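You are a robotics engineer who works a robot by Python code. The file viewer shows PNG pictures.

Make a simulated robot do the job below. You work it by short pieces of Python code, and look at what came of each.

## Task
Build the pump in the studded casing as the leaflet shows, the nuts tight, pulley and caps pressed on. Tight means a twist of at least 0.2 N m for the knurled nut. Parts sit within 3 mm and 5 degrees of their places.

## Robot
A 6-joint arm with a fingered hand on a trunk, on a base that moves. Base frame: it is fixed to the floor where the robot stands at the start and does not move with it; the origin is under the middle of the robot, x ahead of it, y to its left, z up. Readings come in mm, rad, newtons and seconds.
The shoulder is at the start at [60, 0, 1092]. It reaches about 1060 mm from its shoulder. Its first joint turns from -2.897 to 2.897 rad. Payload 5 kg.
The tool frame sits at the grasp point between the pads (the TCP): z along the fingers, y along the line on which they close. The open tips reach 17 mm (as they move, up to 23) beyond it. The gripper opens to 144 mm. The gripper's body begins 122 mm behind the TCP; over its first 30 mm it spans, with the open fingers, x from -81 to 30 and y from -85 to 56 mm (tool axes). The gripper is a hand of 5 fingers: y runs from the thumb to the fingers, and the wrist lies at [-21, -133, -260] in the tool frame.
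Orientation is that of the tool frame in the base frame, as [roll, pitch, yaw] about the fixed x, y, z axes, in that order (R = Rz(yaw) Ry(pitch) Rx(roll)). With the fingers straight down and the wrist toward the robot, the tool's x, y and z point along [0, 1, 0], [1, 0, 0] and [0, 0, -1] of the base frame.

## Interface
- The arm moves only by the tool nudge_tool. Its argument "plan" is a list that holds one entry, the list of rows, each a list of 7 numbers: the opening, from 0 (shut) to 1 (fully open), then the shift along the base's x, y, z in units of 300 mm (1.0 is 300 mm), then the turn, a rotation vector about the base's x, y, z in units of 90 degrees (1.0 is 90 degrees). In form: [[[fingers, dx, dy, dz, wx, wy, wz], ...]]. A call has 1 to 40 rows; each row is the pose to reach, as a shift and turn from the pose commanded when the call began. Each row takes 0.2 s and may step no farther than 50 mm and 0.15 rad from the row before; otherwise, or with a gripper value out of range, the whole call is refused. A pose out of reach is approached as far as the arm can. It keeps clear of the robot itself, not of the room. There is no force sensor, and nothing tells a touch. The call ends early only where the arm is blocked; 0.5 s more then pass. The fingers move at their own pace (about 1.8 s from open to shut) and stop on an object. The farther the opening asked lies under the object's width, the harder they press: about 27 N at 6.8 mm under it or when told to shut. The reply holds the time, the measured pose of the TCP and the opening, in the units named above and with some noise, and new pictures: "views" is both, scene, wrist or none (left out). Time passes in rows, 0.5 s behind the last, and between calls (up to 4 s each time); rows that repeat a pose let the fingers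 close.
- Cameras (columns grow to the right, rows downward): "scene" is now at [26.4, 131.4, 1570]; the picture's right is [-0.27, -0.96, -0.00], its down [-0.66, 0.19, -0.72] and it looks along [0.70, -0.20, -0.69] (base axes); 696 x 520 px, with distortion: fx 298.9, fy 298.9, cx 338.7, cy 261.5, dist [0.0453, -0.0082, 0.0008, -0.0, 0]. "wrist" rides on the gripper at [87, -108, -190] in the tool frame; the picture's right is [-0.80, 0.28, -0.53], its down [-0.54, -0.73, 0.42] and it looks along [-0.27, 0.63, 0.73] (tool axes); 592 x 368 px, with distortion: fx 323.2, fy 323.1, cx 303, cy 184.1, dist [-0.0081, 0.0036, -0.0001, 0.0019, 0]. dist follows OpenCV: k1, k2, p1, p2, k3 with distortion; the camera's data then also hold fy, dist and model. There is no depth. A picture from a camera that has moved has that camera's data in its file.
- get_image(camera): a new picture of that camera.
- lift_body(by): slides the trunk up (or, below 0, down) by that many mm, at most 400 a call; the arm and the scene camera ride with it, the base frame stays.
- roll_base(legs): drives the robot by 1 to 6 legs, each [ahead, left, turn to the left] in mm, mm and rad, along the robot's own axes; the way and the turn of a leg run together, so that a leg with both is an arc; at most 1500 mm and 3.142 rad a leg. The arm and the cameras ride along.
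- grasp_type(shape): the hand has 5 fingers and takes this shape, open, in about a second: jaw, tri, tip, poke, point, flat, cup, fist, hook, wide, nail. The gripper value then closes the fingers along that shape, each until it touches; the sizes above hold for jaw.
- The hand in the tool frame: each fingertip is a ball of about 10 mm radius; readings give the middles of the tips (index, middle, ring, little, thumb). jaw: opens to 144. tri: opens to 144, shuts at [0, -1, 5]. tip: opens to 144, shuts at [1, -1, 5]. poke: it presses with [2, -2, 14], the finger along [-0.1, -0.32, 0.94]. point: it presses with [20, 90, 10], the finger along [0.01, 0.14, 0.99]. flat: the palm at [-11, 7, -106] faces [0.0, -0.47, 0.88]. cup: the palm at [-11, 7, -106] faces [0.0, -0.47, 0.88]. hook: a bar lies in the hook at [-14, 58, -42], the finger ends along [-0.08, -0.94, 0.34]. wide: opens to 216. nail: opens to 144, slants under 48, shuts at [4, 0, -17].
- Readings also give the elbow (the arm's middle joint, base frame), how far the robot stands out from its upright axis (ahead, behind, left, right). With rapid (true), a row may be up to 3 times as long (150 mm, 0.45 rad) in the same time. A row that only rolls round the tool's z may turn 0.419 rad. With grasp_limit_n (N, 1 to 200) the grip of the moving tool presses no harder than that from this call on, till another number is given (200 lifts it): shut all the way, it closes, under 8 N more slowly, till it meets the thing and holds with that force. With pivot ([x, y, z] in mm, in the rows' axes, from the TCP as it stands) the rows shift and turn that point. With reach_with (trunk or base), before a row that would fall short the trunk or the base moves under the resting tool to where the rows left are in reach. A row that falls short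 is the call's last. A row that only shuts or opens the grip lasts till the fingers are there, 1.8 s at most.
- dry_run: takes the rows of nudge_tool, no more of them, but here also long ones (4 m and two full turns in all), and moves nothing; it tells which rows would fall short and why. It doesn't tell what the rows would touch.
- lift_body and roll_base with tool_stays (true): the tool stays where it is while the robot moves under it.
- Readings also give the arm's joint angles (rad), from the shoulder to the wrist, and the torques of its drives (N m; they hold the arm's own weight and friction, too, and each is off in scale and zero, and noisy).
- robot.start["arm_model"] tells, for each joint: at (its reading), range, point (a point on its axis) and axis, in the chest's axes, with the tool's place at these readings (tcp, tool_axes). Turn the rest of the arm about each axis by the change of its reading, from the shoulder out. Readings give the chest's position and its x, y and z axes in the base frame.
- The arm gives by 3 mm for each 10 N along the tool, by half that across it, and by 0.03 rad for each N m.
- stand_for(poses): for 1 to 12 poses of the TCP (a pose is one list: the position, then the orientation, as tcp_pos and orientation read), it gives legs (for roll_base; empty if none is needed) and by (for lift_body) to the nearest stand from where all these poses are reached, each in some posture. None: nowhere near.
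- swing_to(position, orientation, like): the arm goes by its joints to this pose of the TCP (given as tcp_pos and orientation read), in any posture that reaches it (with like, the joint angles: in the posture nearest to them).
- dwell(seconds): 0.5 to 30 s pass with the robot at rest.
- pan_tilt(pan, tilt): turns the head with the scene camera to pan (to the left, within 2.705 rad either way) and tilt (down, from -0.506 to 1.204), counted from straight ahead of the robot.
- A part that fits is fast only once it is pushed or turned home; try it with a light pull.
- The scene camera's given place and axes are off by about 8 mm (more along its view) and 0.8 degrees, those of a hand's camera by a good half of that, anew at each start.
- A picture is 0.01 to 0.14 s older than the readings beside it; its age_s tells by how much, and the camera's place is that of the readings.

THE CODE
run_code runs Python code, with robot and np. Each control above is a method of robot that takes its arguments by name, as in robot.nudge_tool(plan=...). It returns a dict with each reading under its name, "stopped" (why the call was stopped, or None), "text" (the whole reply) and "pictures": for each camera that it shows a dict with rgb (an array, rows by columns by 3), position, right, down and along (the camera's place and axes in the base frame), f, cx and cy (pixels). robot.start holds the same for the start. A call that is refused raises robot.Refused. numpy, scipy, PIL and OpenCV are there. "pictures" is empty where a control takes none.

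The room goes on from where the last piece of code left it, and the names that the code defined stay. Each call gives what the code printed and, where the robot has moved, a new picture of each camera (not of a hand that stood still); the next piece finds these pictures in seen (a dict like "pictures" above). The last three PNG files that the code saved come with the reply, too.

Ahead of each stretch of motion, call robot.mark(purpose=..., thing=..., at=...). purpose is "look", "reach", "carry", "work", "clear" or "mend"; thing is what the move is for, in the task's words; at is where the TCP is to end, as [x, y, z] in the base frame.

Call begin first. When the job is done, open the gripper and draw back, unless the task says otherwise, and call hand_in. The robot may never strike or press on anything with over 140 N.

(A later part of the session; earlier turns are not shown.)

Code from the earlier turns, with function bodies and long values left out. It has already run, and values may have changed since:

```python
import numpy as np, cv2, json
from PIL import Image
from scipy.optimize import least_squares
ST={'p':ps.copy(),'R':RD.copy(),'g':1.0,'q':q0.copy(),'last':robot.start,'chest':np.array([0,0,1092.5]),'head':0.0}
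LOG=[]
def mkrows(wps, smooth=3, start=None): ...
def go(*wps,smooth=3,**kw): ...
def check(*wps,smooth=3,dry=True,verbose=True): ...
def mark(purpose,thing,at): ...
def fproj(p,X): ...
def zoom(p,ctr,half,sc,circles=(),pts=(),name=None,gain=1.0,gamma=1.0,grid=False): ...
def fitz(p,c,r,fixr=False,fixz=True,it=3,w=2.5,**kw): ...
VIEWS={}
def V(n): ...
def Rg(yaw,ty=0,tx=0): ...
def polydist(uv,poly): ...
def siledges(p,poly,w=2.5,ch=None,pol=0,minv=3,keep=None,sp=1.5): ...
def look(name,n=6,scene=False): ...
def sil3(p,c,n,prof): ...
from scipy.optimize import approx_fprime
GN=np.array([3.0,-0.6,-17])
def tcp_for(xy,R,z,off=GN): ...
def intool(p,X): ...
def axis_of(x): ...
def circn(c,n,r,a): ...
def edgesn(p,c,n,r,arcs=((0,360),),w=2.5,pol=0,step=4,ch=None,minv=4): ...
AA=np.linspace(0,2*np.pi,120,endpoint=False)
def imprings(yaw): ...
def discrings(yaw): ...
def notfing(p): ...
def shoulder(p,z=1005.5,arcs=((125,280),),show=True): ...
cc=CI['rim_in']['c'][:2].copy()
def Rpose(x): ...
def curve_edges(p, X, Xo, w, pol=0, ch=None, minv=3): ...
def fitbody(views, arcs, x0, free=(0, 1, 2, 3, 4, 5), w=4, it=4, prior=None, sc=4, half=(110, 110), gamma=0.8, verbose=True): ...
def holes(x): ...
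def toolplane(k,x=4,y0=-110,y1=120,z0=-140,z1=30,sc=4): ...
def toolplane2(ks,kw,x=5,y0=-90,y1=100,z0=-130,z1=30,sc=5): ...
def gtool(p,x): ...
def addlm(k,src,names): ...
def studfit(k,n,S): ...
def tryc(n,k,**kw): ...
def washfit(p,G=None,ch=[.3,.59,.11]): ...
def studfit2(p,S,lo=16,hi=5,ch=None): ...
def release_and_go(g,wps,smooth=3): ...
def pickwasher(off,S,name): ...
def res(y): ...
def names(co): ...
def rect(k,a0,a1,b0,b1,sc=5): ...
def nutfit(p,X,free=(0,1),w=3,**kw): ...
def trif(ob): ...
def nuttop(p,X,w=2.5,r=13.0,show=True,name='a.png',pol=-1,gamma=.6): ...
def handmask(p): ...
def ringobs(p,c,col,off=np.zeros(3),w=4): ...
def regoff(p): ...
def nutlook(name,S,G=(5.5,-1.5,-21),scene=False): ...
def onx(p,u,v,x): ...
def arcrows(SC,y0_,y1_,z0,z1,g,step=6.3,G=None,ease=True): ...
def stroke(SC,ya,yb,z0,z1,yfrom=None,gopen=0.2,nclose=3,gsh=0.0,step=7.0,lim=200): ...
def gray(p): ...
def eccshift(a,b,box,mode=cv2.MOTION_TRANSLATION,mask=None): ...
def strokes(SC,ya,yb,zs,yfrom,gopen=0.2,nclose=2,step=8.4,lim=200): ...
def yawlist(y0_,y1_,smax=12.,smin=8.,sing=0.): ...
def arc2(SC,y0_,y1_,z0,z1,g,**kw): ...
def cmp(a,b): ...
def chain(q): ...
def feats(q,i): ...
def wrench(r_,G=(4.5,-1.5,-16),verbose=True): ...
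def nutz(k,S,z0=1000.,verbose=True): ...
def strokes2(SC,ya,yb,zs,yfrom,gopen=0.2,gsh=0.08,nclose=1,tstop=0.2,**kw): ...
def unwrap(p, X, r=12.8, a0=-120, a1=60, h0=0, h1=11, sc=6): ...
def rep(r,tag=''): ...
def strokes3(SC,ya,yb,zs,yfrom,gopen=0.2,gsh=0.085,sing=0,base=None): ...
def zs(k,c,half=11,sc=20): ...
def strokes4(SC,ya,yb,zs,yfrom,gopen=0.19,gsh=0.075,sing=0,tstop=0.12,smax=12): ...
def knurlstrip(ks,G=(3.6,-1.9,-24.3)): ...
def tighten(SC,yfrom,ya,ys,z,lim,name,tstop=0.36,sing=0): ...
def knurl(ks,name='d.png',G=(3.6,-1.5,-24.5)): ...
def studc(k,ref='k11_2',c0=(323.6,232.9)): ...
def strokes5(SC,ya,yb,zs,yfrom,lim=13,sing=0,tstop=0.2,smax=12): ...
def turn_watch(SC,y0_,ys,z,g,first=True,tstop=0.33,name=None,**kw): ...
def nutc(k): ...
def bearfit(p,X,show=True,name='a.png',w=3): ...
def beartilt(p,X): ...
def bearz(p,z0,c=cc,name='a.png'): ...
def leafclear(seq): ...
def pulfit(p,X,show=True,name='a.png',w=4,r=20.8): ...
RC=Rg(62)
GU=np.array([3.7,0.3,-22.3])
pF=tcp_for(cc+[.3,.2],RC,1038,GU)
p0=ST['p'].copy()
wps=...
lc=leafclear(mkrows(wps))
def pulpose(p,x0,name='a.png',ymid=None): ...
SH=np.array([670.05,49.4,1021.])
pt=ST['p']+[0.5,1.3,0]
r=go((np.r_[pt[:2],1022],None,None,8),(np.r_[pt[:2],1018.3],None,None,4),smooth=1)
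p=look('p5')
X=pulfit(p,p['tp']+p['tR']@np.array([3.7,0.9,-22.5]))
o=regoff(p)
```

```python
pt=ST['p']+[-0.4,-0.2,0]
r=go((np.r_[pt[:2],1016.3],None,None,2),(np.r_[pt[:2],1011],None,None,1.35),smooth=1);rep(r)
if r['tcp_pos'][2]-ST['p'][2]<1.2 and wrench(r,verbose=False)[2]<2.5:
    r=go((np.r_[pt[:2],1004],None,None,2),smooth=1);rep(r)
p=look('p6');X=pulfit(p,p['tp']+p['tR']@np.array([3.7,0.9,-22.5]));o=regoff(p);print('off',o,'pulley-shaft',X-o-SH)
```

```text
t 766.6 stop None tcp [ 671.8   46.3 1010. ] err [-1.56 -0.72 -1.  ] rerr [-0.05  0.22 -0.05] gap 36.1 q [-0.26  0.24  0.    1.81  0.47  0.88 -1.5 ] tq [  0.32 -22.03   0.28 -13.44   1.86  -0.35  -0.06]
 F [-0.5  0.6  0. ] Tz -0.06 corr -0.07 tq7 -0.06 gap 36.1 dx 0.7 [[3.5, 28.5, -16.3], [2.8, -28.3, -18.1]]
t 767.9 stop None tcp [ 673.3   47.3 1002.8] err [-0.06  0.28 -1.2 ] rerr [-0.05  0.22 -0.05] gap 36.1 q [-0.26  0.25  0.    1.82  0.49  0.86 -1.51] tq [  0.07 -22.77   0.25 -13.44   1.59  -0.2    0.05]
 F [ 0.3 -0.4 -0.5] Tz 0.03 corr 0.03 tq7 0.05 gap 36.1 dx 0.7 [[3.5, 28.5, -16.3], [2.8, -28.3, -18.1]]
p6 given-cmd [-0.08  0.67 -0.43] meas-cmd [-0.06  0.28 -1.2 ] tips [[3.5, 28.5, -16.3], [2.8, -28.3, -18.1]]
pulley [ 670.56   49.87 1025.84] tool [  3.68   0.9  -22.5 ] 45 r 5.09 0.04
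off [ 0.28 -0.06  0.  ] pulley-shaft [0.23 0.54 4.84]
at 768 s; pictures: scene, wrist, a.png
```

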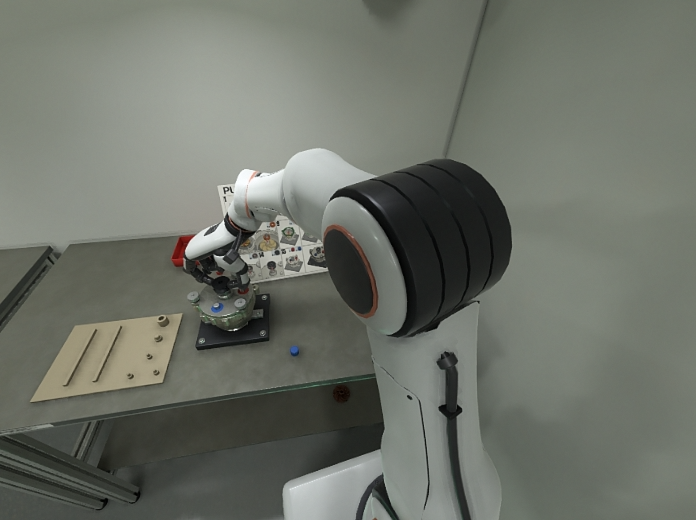

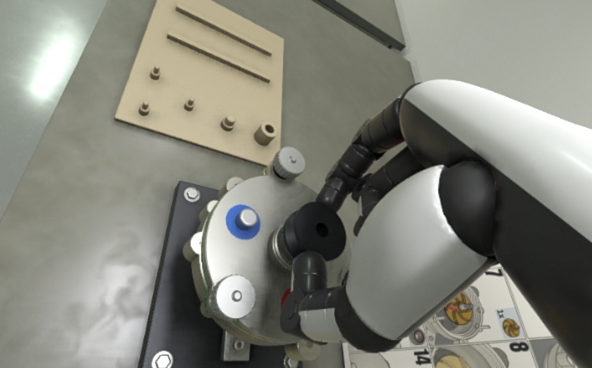

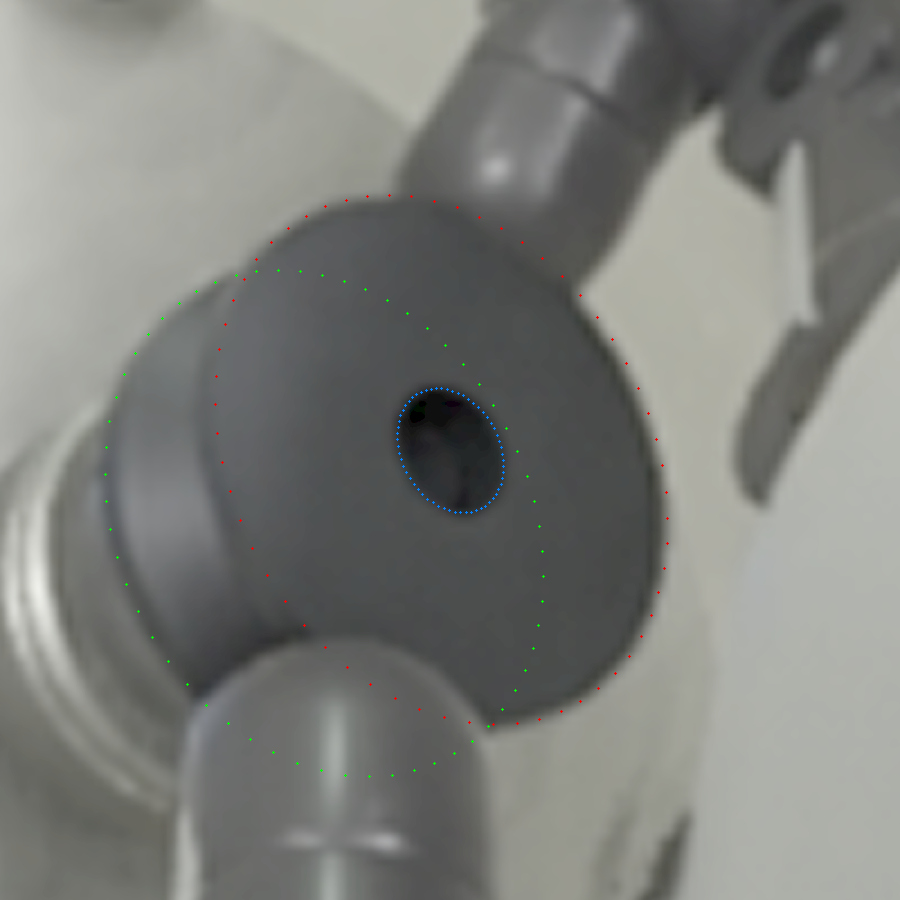

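```python
import inspect
p=V('w:p6')
Image.fromarray(p['rgb']).resize((1184,736),Image.LANCZOS).save('a.png')
s=robot.get_image(camera='scene')['pictures']['scene']
Image.fromarray(s['rgb']).resize((1392,1040),Image.LANCZOS).save('b.png')
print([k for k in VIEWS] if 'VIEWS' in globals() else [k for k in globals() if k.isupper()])
rep(LOG[-1])
```

```text
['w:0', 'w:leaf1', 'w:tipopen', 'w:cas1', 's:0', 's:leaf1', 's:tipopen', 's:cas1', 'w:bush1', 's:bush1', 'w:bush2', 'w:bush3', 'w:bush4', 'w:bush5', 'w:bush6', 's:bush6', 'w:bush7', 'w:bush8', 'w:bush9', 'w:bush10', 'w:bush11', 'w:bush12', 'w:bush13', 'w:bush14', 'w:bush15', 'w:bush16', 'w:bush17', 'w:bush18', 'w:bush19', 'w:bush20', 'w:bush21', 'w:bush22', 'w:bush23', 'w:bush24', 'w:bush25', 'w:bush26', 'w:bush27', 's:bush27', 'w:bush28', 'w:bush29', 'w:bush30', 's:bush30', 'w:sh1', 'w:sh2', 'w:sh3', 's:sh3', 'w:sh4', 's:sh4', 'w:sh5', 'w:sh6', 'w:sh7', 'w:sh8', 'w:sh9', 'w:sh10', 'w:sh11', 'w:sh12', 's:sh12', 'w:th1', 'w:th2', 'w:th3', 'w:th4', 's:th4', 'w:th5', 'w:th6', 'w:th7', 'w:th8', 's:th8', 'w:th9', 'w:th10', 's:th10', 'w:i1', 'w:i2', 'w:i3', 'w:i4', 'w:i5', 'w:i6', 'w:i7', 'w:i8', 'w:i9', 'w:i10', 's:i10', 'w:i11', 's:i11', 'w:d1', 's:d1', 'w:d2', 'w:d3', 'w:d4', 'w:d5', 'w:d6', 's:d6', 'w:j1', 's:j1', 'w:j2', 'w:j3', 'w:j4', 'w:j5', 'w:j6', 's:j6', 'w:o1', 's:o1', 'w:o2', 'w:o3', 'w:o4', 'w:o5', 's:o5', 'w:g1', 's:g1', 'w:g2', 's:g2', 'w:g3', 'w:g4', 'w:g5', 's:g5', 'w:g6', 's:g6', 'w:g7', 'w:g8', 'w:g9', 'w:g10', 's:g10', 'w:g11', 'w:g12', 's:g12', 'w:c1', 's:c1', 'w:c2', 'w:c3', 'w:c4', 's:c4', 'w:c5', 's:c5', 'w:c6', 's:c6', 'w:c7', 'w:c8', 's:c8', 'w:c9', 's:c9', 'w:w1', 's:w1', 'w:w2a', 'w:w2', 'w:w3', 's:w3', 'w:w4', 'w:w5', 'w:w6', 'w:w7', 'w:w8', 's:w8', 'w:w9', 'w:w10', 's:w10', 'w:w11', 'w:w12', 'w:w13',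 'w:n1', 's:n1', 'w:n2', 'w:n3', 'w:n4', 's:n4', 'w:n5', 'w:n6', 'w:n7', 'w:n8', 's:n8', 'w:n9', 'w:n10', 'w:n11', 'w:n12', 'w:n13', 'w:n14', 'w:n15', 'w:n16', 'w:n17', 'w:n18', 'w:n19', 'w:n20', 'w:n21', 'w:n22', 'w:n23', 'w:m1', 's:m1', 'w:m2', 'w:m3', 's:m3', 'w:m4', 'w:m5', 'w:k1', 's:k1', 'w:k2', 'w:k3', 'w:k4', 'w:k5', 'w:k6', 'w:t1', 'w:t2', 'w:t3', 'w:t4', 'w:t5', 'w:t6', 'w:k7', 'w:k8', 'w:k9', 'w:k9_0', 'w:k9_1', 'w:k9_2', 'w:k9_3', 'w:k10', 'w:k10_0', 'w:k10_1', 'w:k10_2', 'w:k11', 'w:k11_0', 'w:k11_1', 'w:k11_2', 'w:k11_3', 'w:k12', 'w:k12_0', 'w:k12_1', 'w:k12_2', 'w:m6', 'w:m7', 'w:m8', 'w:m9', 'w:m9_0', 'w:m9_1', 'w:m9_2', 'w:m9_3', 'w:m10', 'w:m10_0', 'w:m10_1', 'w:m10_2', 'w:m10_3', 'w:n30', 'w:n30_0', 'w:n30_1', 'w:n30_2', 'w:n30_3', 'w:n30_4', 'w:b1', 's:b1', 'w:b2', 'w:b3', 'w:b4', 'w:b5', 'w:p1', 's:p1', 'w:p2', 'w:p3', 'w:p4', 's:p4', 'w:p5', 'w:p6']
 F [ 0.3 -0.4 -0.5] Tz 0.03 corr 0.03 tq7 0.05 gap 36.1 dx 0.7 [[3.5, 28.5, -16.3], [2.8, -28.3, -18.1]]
at 768 s; pictures: a.png, b.png
```

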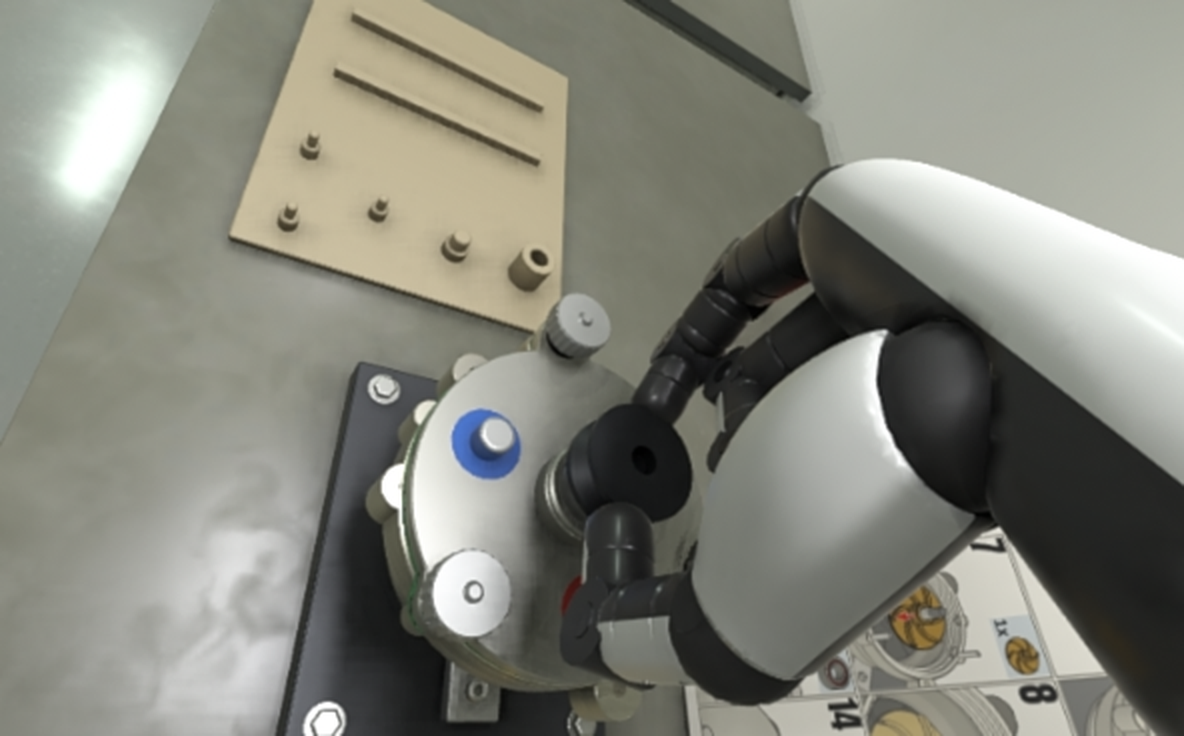

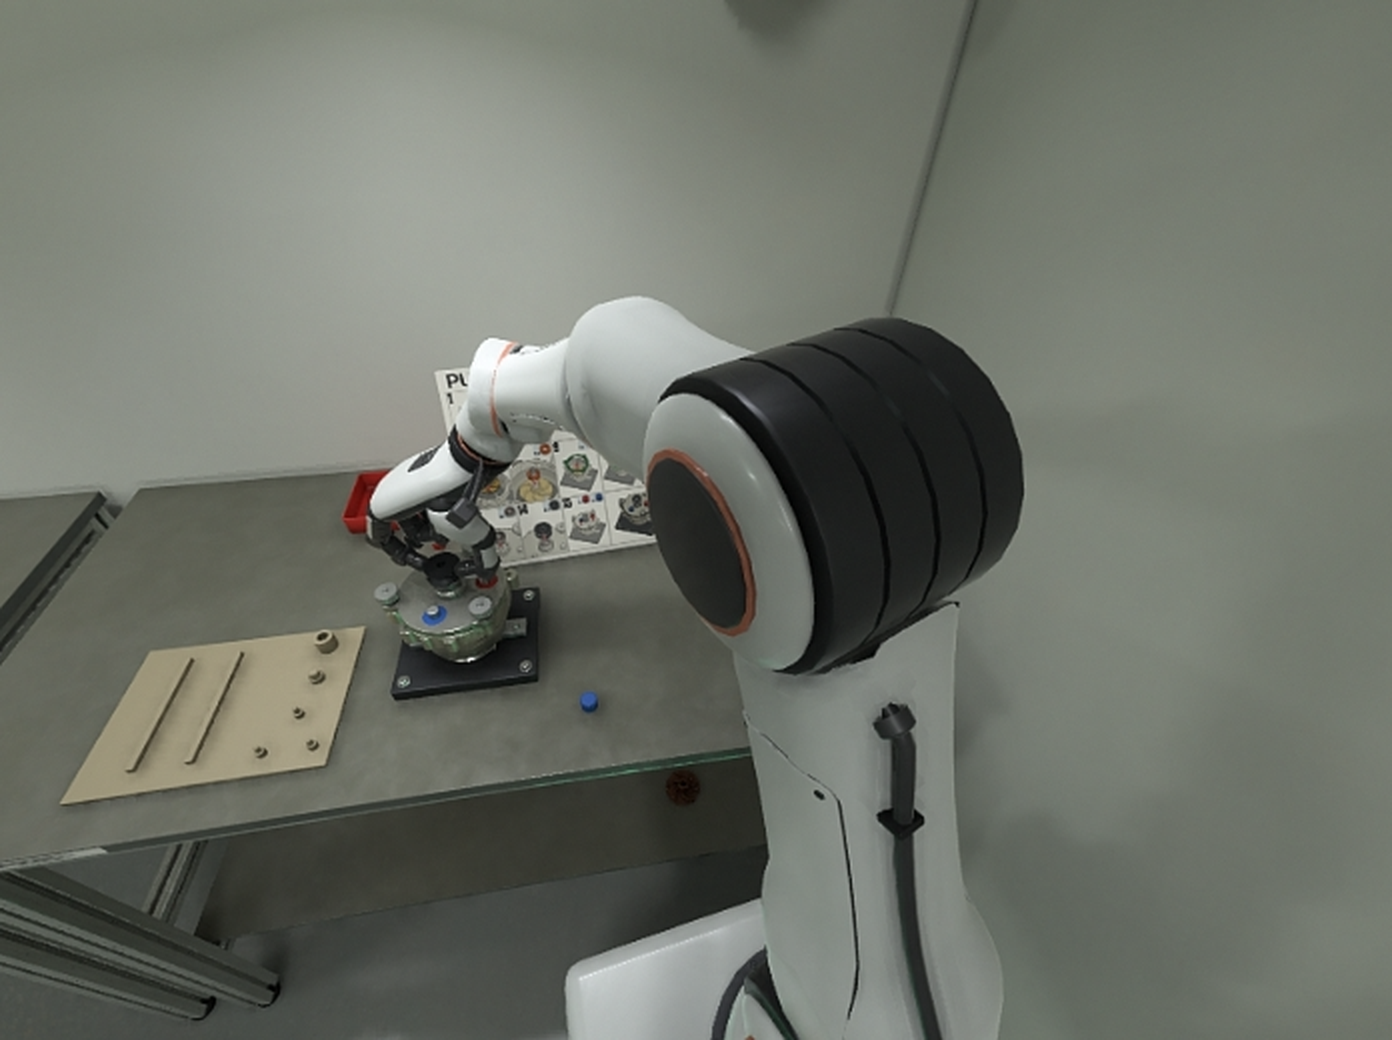

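```python
ims=[]
for n in ['w:leaf1','w:b1','w:p1','w:p2','w:n1','w:m1','w:k1','w:w1','w:c1']:
    ims.append(cv2.putText(V(n)['rgb'].copy(),n,(5,15),0,.5,(255,0,0)))
Image.fromarray(np.vstack([np.hstack(ims[i*3:i*3+3]) for i in range(3)])).save('a.png')
```

```text
at 768 s; pictures: a.png
```

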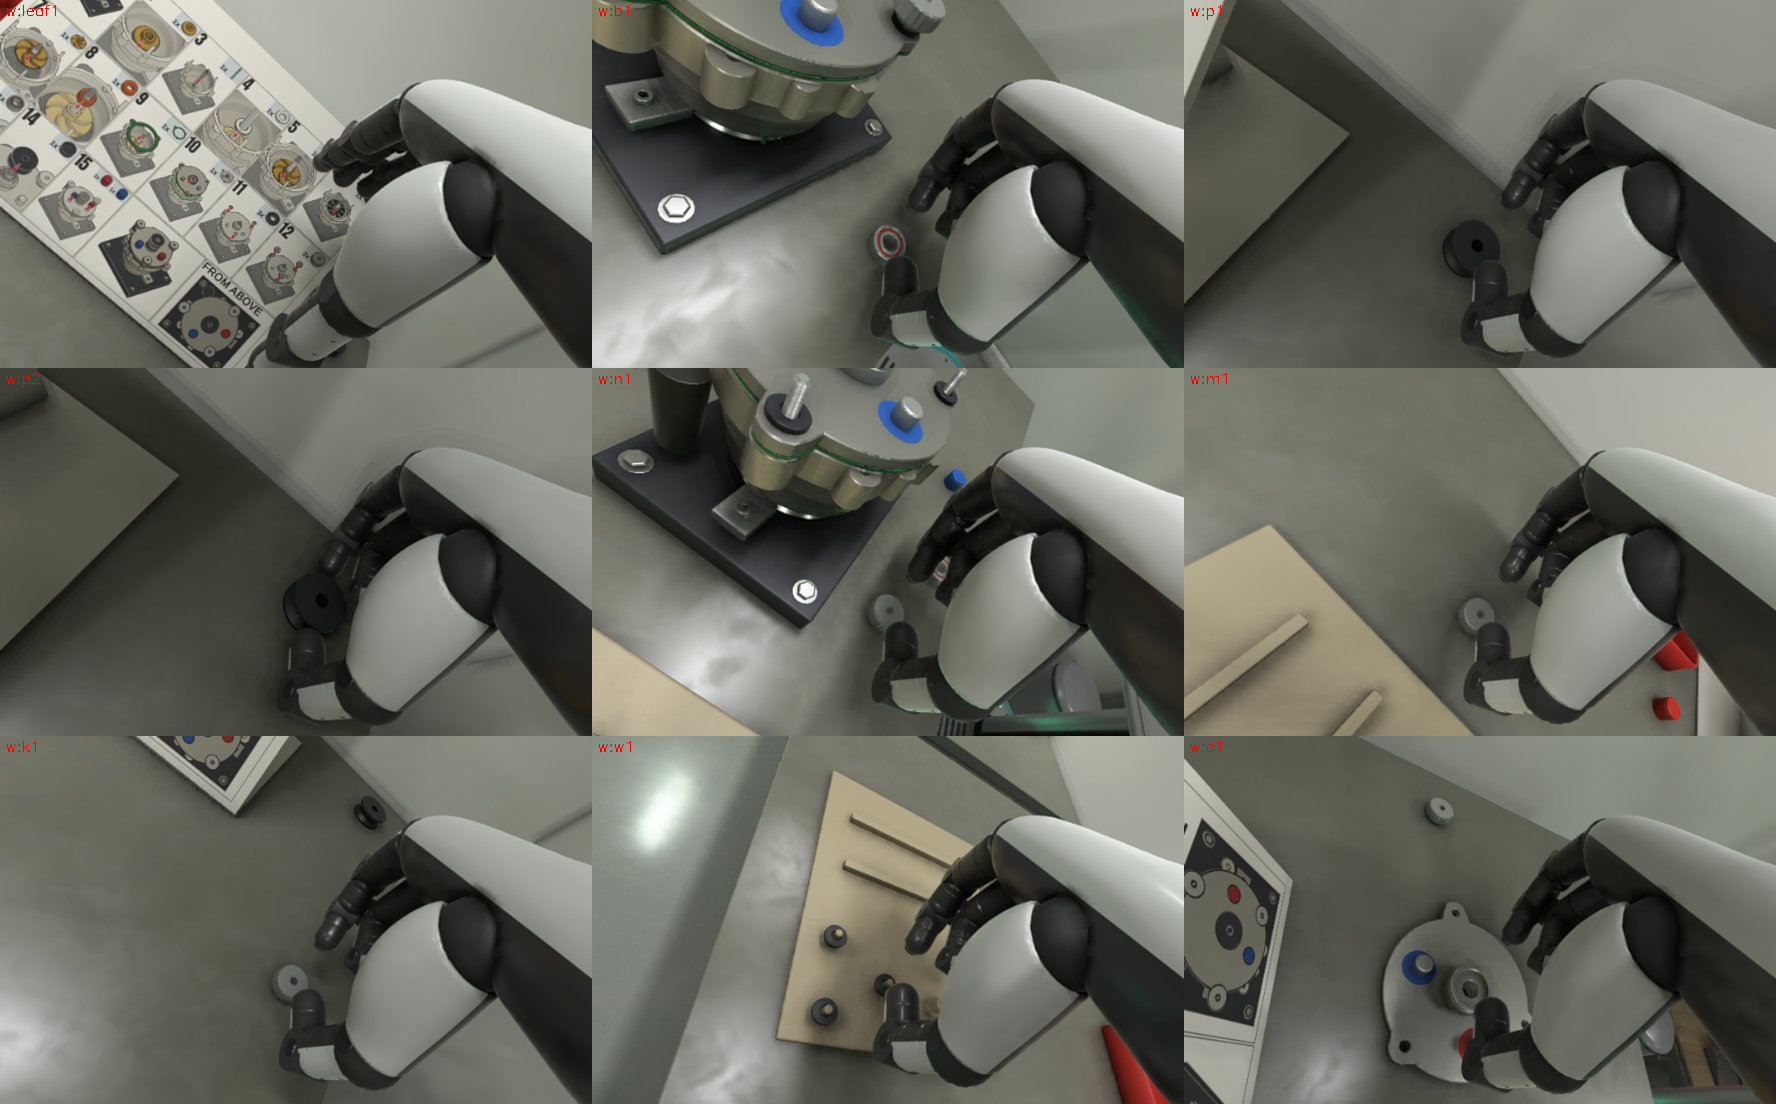

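```python
a=zoom(V('w:leaf1'),(140,255),50,8)
b=zoom(V('w:leaf1'),(45,180),50,8)
c=zoom(V('w:c1'),(45,195),50,8)
Image.fromarray(np.hstack([a,b,c])).save('a.png')
```

```text
at 768 s; pictures: none, as the robot has not moved
```

View a.png

```text
The path a.png is not an absolute path, it should start with `/`. Maybe you meant /a.png?
```

```python
Image.fromarray(np.hstack([a,b,c])).resize((1800,600),Image.LANCZOS).save('c.png')
import os;print(os.getcwd())
```

```text
/workdir/runs/start0
at 768 s; pictures: c.png
```

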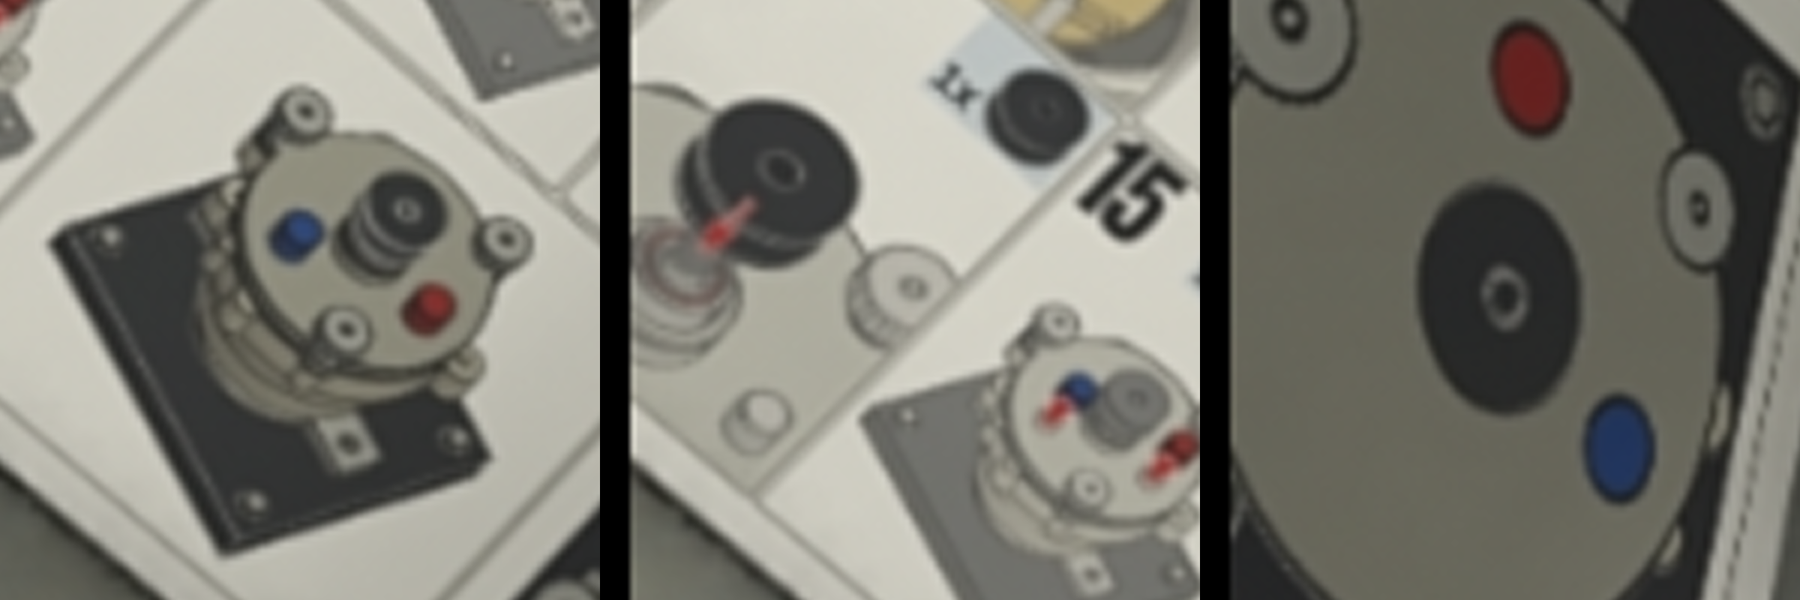

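```python
tg=ST['p'].copy();tg[2]=998
mark('work','pulley',tg)
r=go((tg,None,None,2),smooth=1)
rep(r)
p=look('p7')
X=pulfit(p,[670,49.4,1022.5],name='p7.png')
print(regoff(p))
```

```text
t 769.0 stop None tcp [672.3  47.2 998.8] err [-1.06  0.18  0.8 ] rerr [-0.05  0.22 -0.05] gap 36.1 q [-0.26  0.25  0.    1.82  0.5   0.85 -1.52] tq [ -0.08 -21.32   0.05 -12.28   1.5   -0.39   0.03]
 F [-0.2  0.9  2.6] Tz 0.06 corr 0.06 tq7 0.03 gap 36.1 dx 0.7 [[3.5, 28.5, -16.3], [2.8, -28.3, -18.1]]
p7 given-cmd [-1.04  0.05  1.69] meas-cmd [-1.06  0.18  0.8 ] tips [[3.5, 28.5, -16.3], [2.8, -28.3, -18.1]]
pulley [ 669.22   49.53 1022.5 ] tool [  4.14   0.53 -23.61] 37 r 5.32 0.1
[-0.93  0.13  0.  ]
at 769 s; pictures: scene, wrist, p7.png
```

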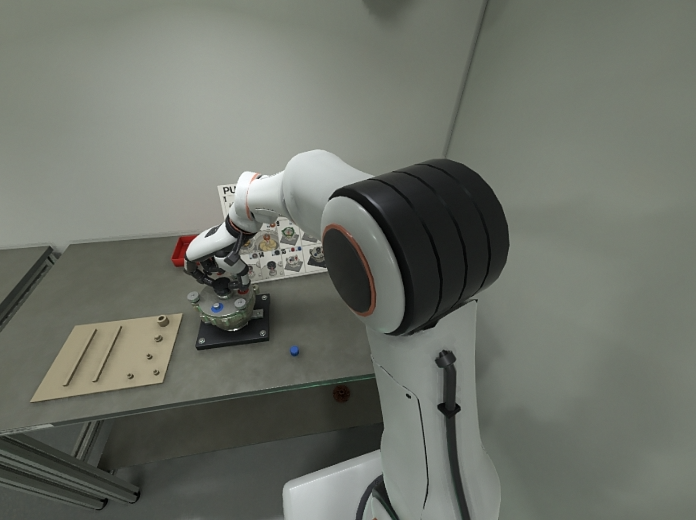

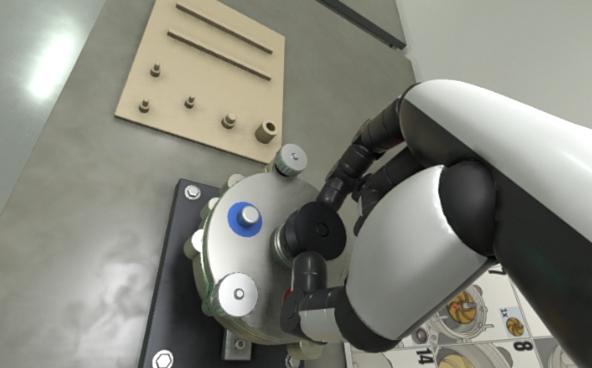

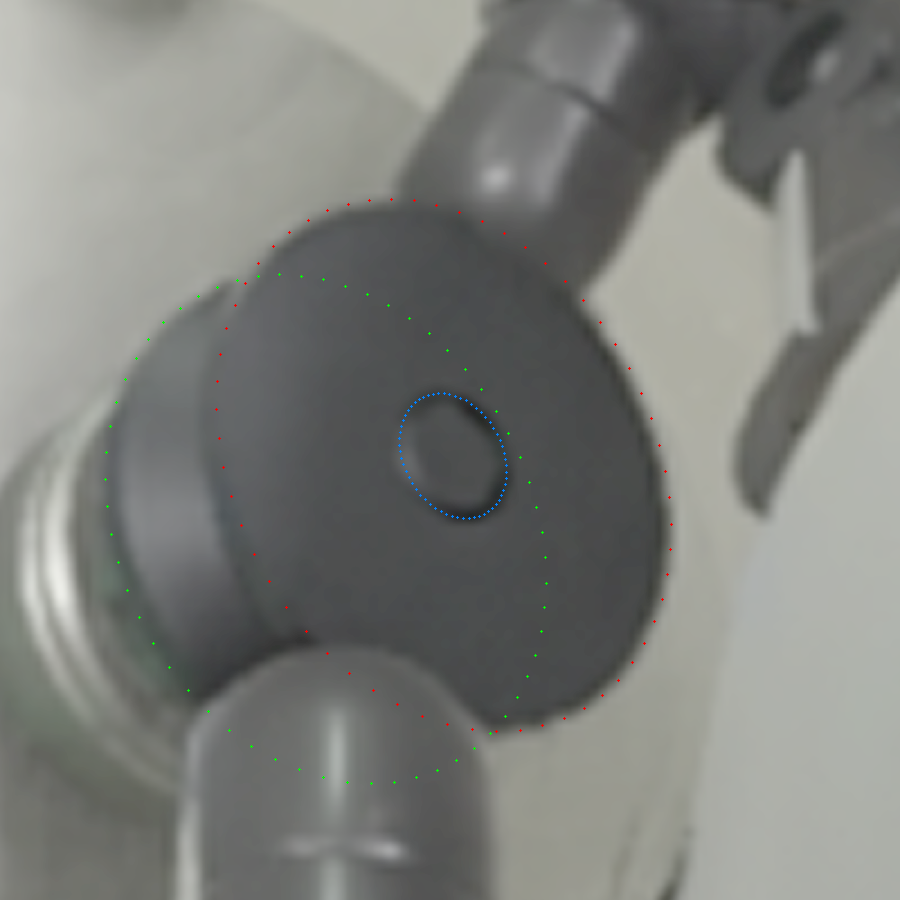

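```python
tg=ST['p'].copy();tg[2]=988
mark('work','pulley',tg)
r=go((tg,None,None,2.5),smooth=1,grasp_limit_n=22)
rep(r)
p=look('p8')
X=pulfit(p,[670,49.4,1022],name='p8.png')
print(regoff(p))
```

```text
t 769.9 stop None tcp [673.9  47.1 997.4] err [0.54 0.08 9.4 ] rerr [ 0.1  -0.12 -0.17] gap 37.2 q [-0.26  0.26  0.    1.82  0.51  0.84 -1.52] tq [  0.13 -12.51   0.1   -6.9   -0.02  -0.83  -0.2 ]
 F [-1.   1.2 16.5] Tz 0.07 corr 0.05 tq7 -0.2 gap 37.2 dx -0.3 [[2.8, 28.7, -17.2], [3.1, -27.9, -18.9]]
p8 given-cmd [ 1.48  0.59 10.71] meas-cmd [0.54 0.08 9.4 ] tips [[2.8, 28.7, -17.2], [3.1, -27.9, -18.9]]
pulley [ 669.56   48.94 1022.  ] tool [  4.74  -0.53 -26.49] 40 r 5.27 0.15
[-1.17 -1.02  0.  ]
at 770 s; pictures: scene, wrist, p8.png
```

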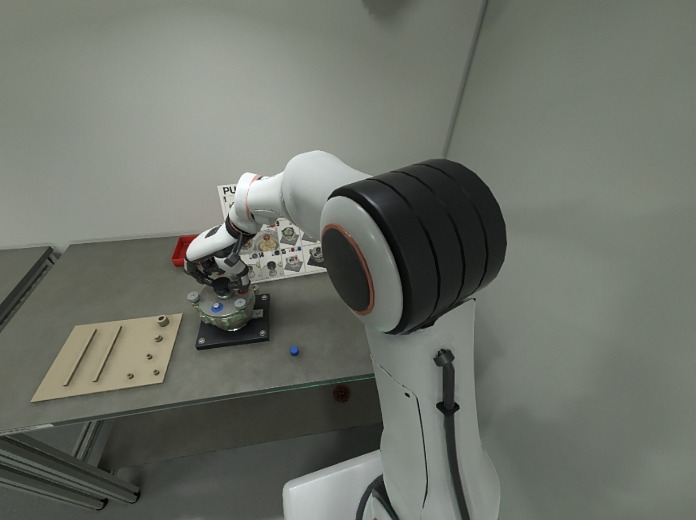

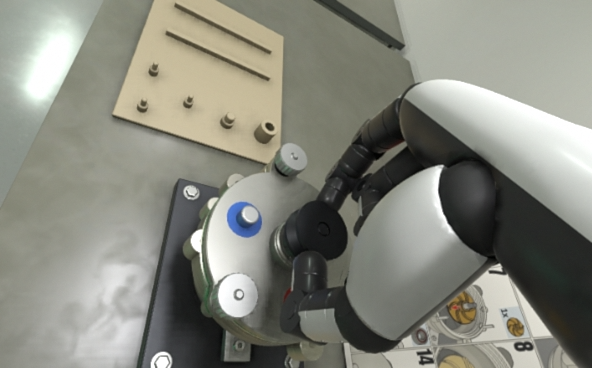

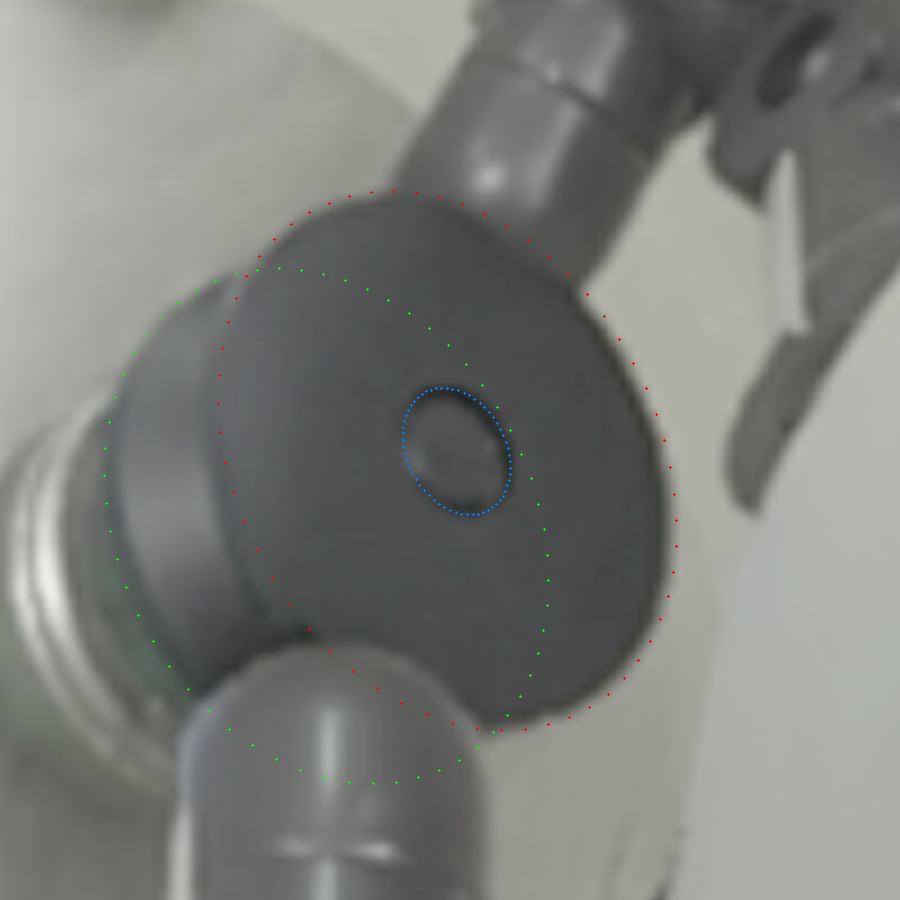

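```python
tg=ST['p'].copy();tg[2]=1004
mark('work','pulley',tg)
r=go((tg,None,None,4),smooth=1)
rep(r)
p=look('p9')
X=pulfit(p,[670,49.4,1022],name='p9.png')
print(regoff(p))
```

```text
t 771.1 stop None tcp [ 671.8   47.  1003.2] err [-1.56 -0.02 -0.8 ] rerr [-0.03  0.14  0.01] gap 35.5 q [-0.26  0.25  0.    1.82  0.49  0.86 -1.51] tq [  0.04 -22.35   0.16 -14.29   1.84  -0.12   0.06]
 F [ 0.1  0.3 -1.5] Tz 0.02 corr 0.02 tq7 0.06 gap 35.5 dx -0.1 [[3.2, 28.2, -16.0], [3.3, -28.5, -17.9]]
p9 given-cmd [-1.27  0.66 -0.49] meas-cmd [-1.56 -0.02 -0.8 ] tips [[3.2, 28.2, -16.0], [3.3, -28.5, -17.9]]
pulley [ 672.3    51.14 1022.  ] tool [  1.86   3.47 -18.51] 43 r 5.38 0.12
[-0.36  0.08  0.  ]
at 771 s; pictures: scene, wrist, p9.png
```

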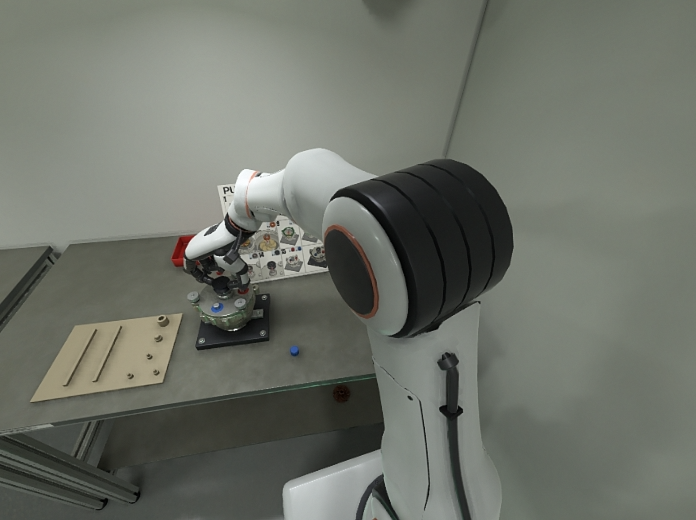

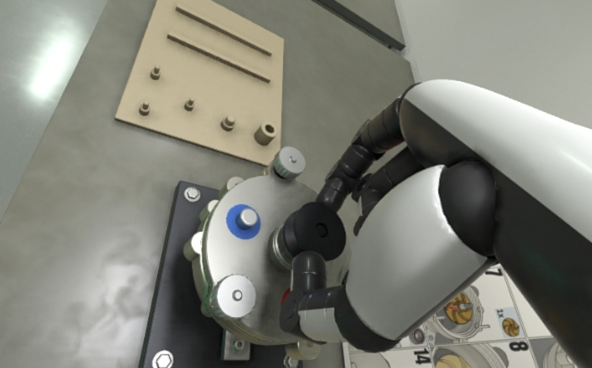

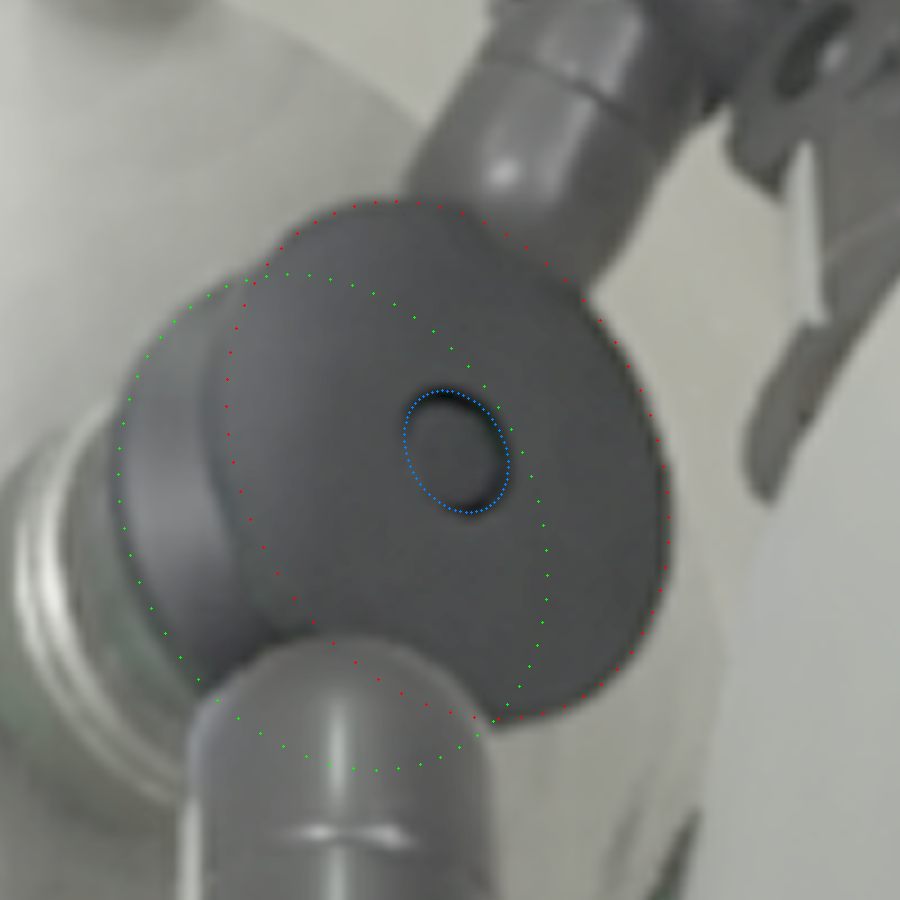

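```python
tg=ST['p'].copy();tg[2]=990
mark('work','pulley',tg)
r=go((tg,None,None,3),smooth=1)
rep(r)
p=look('p10')
X=pulfit(p,[670,49.4,1022],name='p10.png')
print(regoff(p))
```

```text
t 772.4 stop None tcp [674.1  47.  998.4] err [ 0.74 -0.02  8.4 ] rerr [ 0.1  -0.25 -0.05] gap 36.9 q [-0.26  0.26  0.    1.83  0.51  0.84 -1.52] tq [  0.29 -15.21   0.07  -8.27   0.08  -0.3   -0.1 ]
 F [ 0.5 -1.5 11.1] Tz 0.07 corr 0.08 tq7 -0.1 gap 36.9 dx 0.1 [[3.2, 28.7, -16.9], [3.1, -28.5, -18.9]]
p10 given-cmd [ 1.26 -0.59  8.52] meas-cmd [ 0.74 -0.02  8.4 ] tips [[3.2, 28.7, -16.9], [3.1, -28.5, -18.9]]
pulley [ 669.88   48.7  1022.  ] tool [  4.55  -0.25 -25.61] 43 r 5.18 0.1
[-1.04 -1.64  0.  ]
at 772 s; pictures: scene, wrist, p10.png
```

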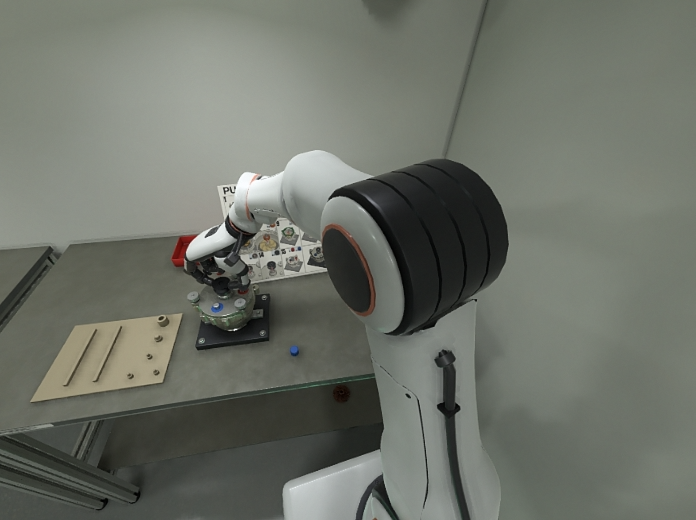

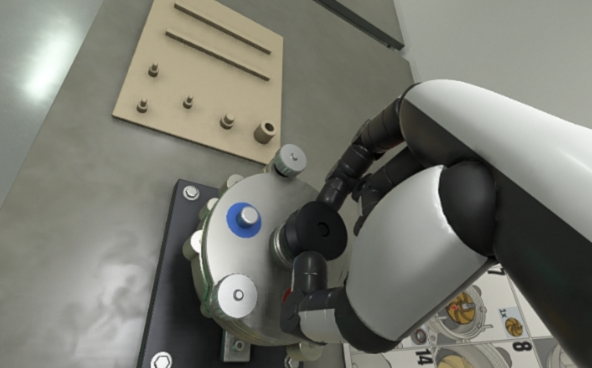

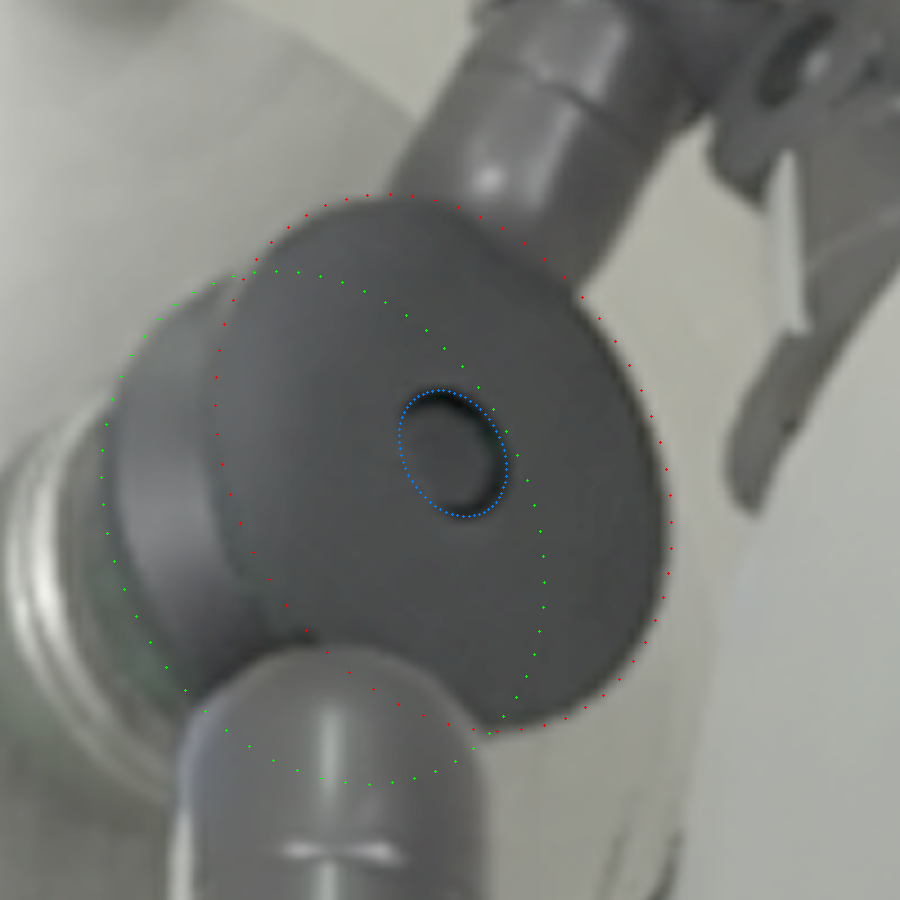

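```python
ims=[]
for n in ['p6','p7','p8','p9','p10']:
    p=V('w:'+n)
    im=zoom(p,(322,229),14,13).astype(float)
    im=np.clip((im-5)/(45-5),0,1)**.8*255
    ims.append(cv2.putText(im.astype(np.uint8),n,(5,15),0,.6,(255,0,0)))
ims2=[]
for n in ['p6','p7','p8','p9','p10']:
    p=V('w:'+n)
    im=zoom(p,(290,245),26,7,gamma=.6)
    ims2.append(im)
Image.fromarray(np.vstack([np.hstack(ims),np.hstack(ims2)])).save('cmp.png')
```

```text
at 772 s; pictures: cmp.png
```

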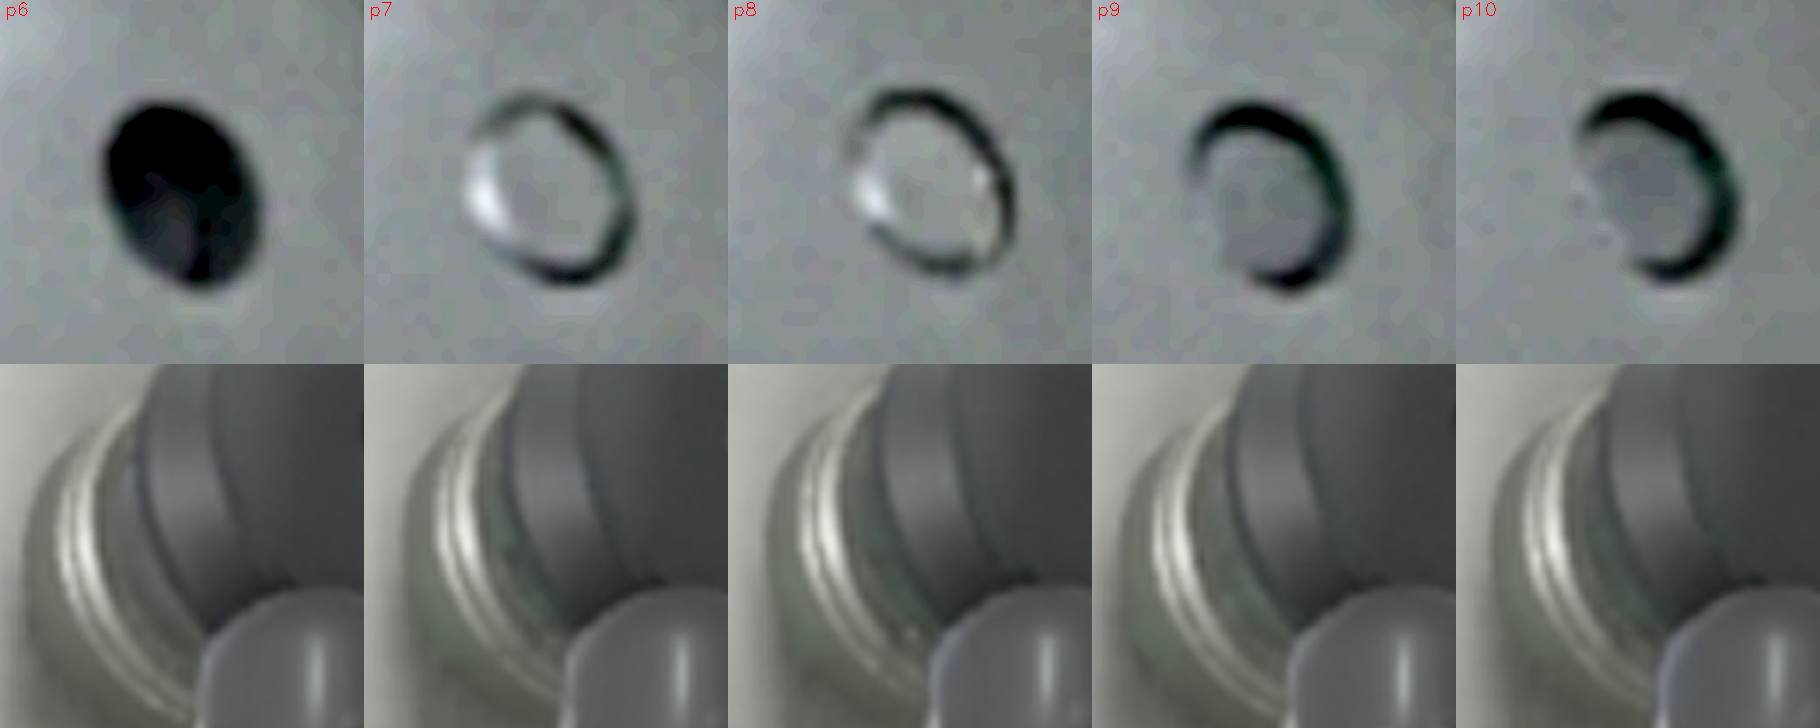

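```python
for r in LOG:
    if r.get('shape')=='nail' and r['finger_gap']<12:
        print(r['time'],r['finger_gap'],r['fingertips'][0],r['fingertips'][4],r['tcp_pos'],end=' ')
        try: print(wrench(r,verbose=False)[:3].round(1))
        except Exception as e: print()
print(GN)
```

```text
25.7 3.7 [5.1, 10.9, -16.2] [2.8, -12.7, -18.1] [849.1, 203.1, 891.0] [ 0.6 -1.  -1.1]
129.5 1.4 [4.6, 11.5, -15.2] [3.6, -13.2, -17.6] [636.8, -120.5, 884.9] [ 0.2 -0.4 -1.1]
278.1 8.5 [4.9, 12.8, -16.0] [3.1, -17.8, -17.5] [621.4, 254.1, 870.3] [ 0.1  0.1 -0.6]
279.3 8.8 [4.9, 12.8, -16.0] [3.1, -17.8, -17.5] [620.1, 252.9, 884.9] [ 0.4 -0.4 -1. ]
281.9 8.9 [4.9, 12.8, -16.0] [3.1, -17.8, -17.5] [675.6, 118.3, 997.5] [ 0.4 -0.5 -0.3]
283.5 9.1 [4.9, 12.8, -16.0] [3.1, -17.8, -17.5] [676.6, 118.4, 977.2] [-0.2  0.8  0.2]
290.8 7.5 [4.3, 13.2, -15.0] [3.2, -19.1, -17.9] [579.2, 286.6, 868.7] [-0.1  0.1  0.2]
291.9 7.4 [4.3, 13.2, -15.0] [3.2, -19.1, -17.9] [579.3, 287.8, 884.8] [-0.1  0.6 -0.3]
295.5 6.3 [4.7, 11.8, -15.3] [4.0, -17.5, -16.9] [730.3, 19.9, 998.6] [-0.1  0.4  1.1]
297.4 6.2 [4.7, 11.8, -15.3] [3.3, -17.8, -17.5] [732.6, 18.1, 975.4] [-0.3 -0.2  0.3]
306.7 7.4 [5.3, 12.9, -15.0] [2.6, -17.8, -16.8] [570.0, 227.9, 869.4] [0.7 1.  1.6]
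308.0 7.5 [5.3, 12.9, -15.0] [3.1, -17.6, -18.1] [571.4, 229.0, 885.3] [-0.   0.4  0.2]
311.5 8.3 [5.3, 12.9, -15.0] [4.4, -18.8, -18.0] [620.6, 7.5, 998.9] [-0.4 -0.6 -0.4]
313.3 8.2 [5.3, 12.9, -15.0] [3.4, -18.2, -18.3] [620.1, 8.5, 977.6] [-0.2  0.1  0.1]
452.0 0.0 [7.5, -5.3, -22.1] [-3.1, -6.9, -24.6] [618.1, 12.7, 984.8] [-5.9  2.4  8.5]
452.7 0.0 [7.5, -5.3, -22.1] [-4.2, -4.6, -23.9] [616.8, 13.2, 984.7] [-3.9  2.2 11. ]
453.5 0.0 [7.5, -5.3, -22.1] [-4.2, -4.6, -23.9] [616.3, 13.5, 984.6] [-3.8  2.4 12.8]
454.3 0.0 [8.3, -3.7, -22.1] [-4.2, -4.6, -23.9] [616.8, 14.0, 984.3] [-3.6  3.4 14.8]
455.5 10.8 [3.2, 17.1, -15.8] [2.6, -17.2, -17.5] [616.1, 10.2, 1028.3] [-0.6 -0.2  0.1]
[  3.   -0.6 -17. ]
at 772 s; pictures: none, as the robot has not moved
```

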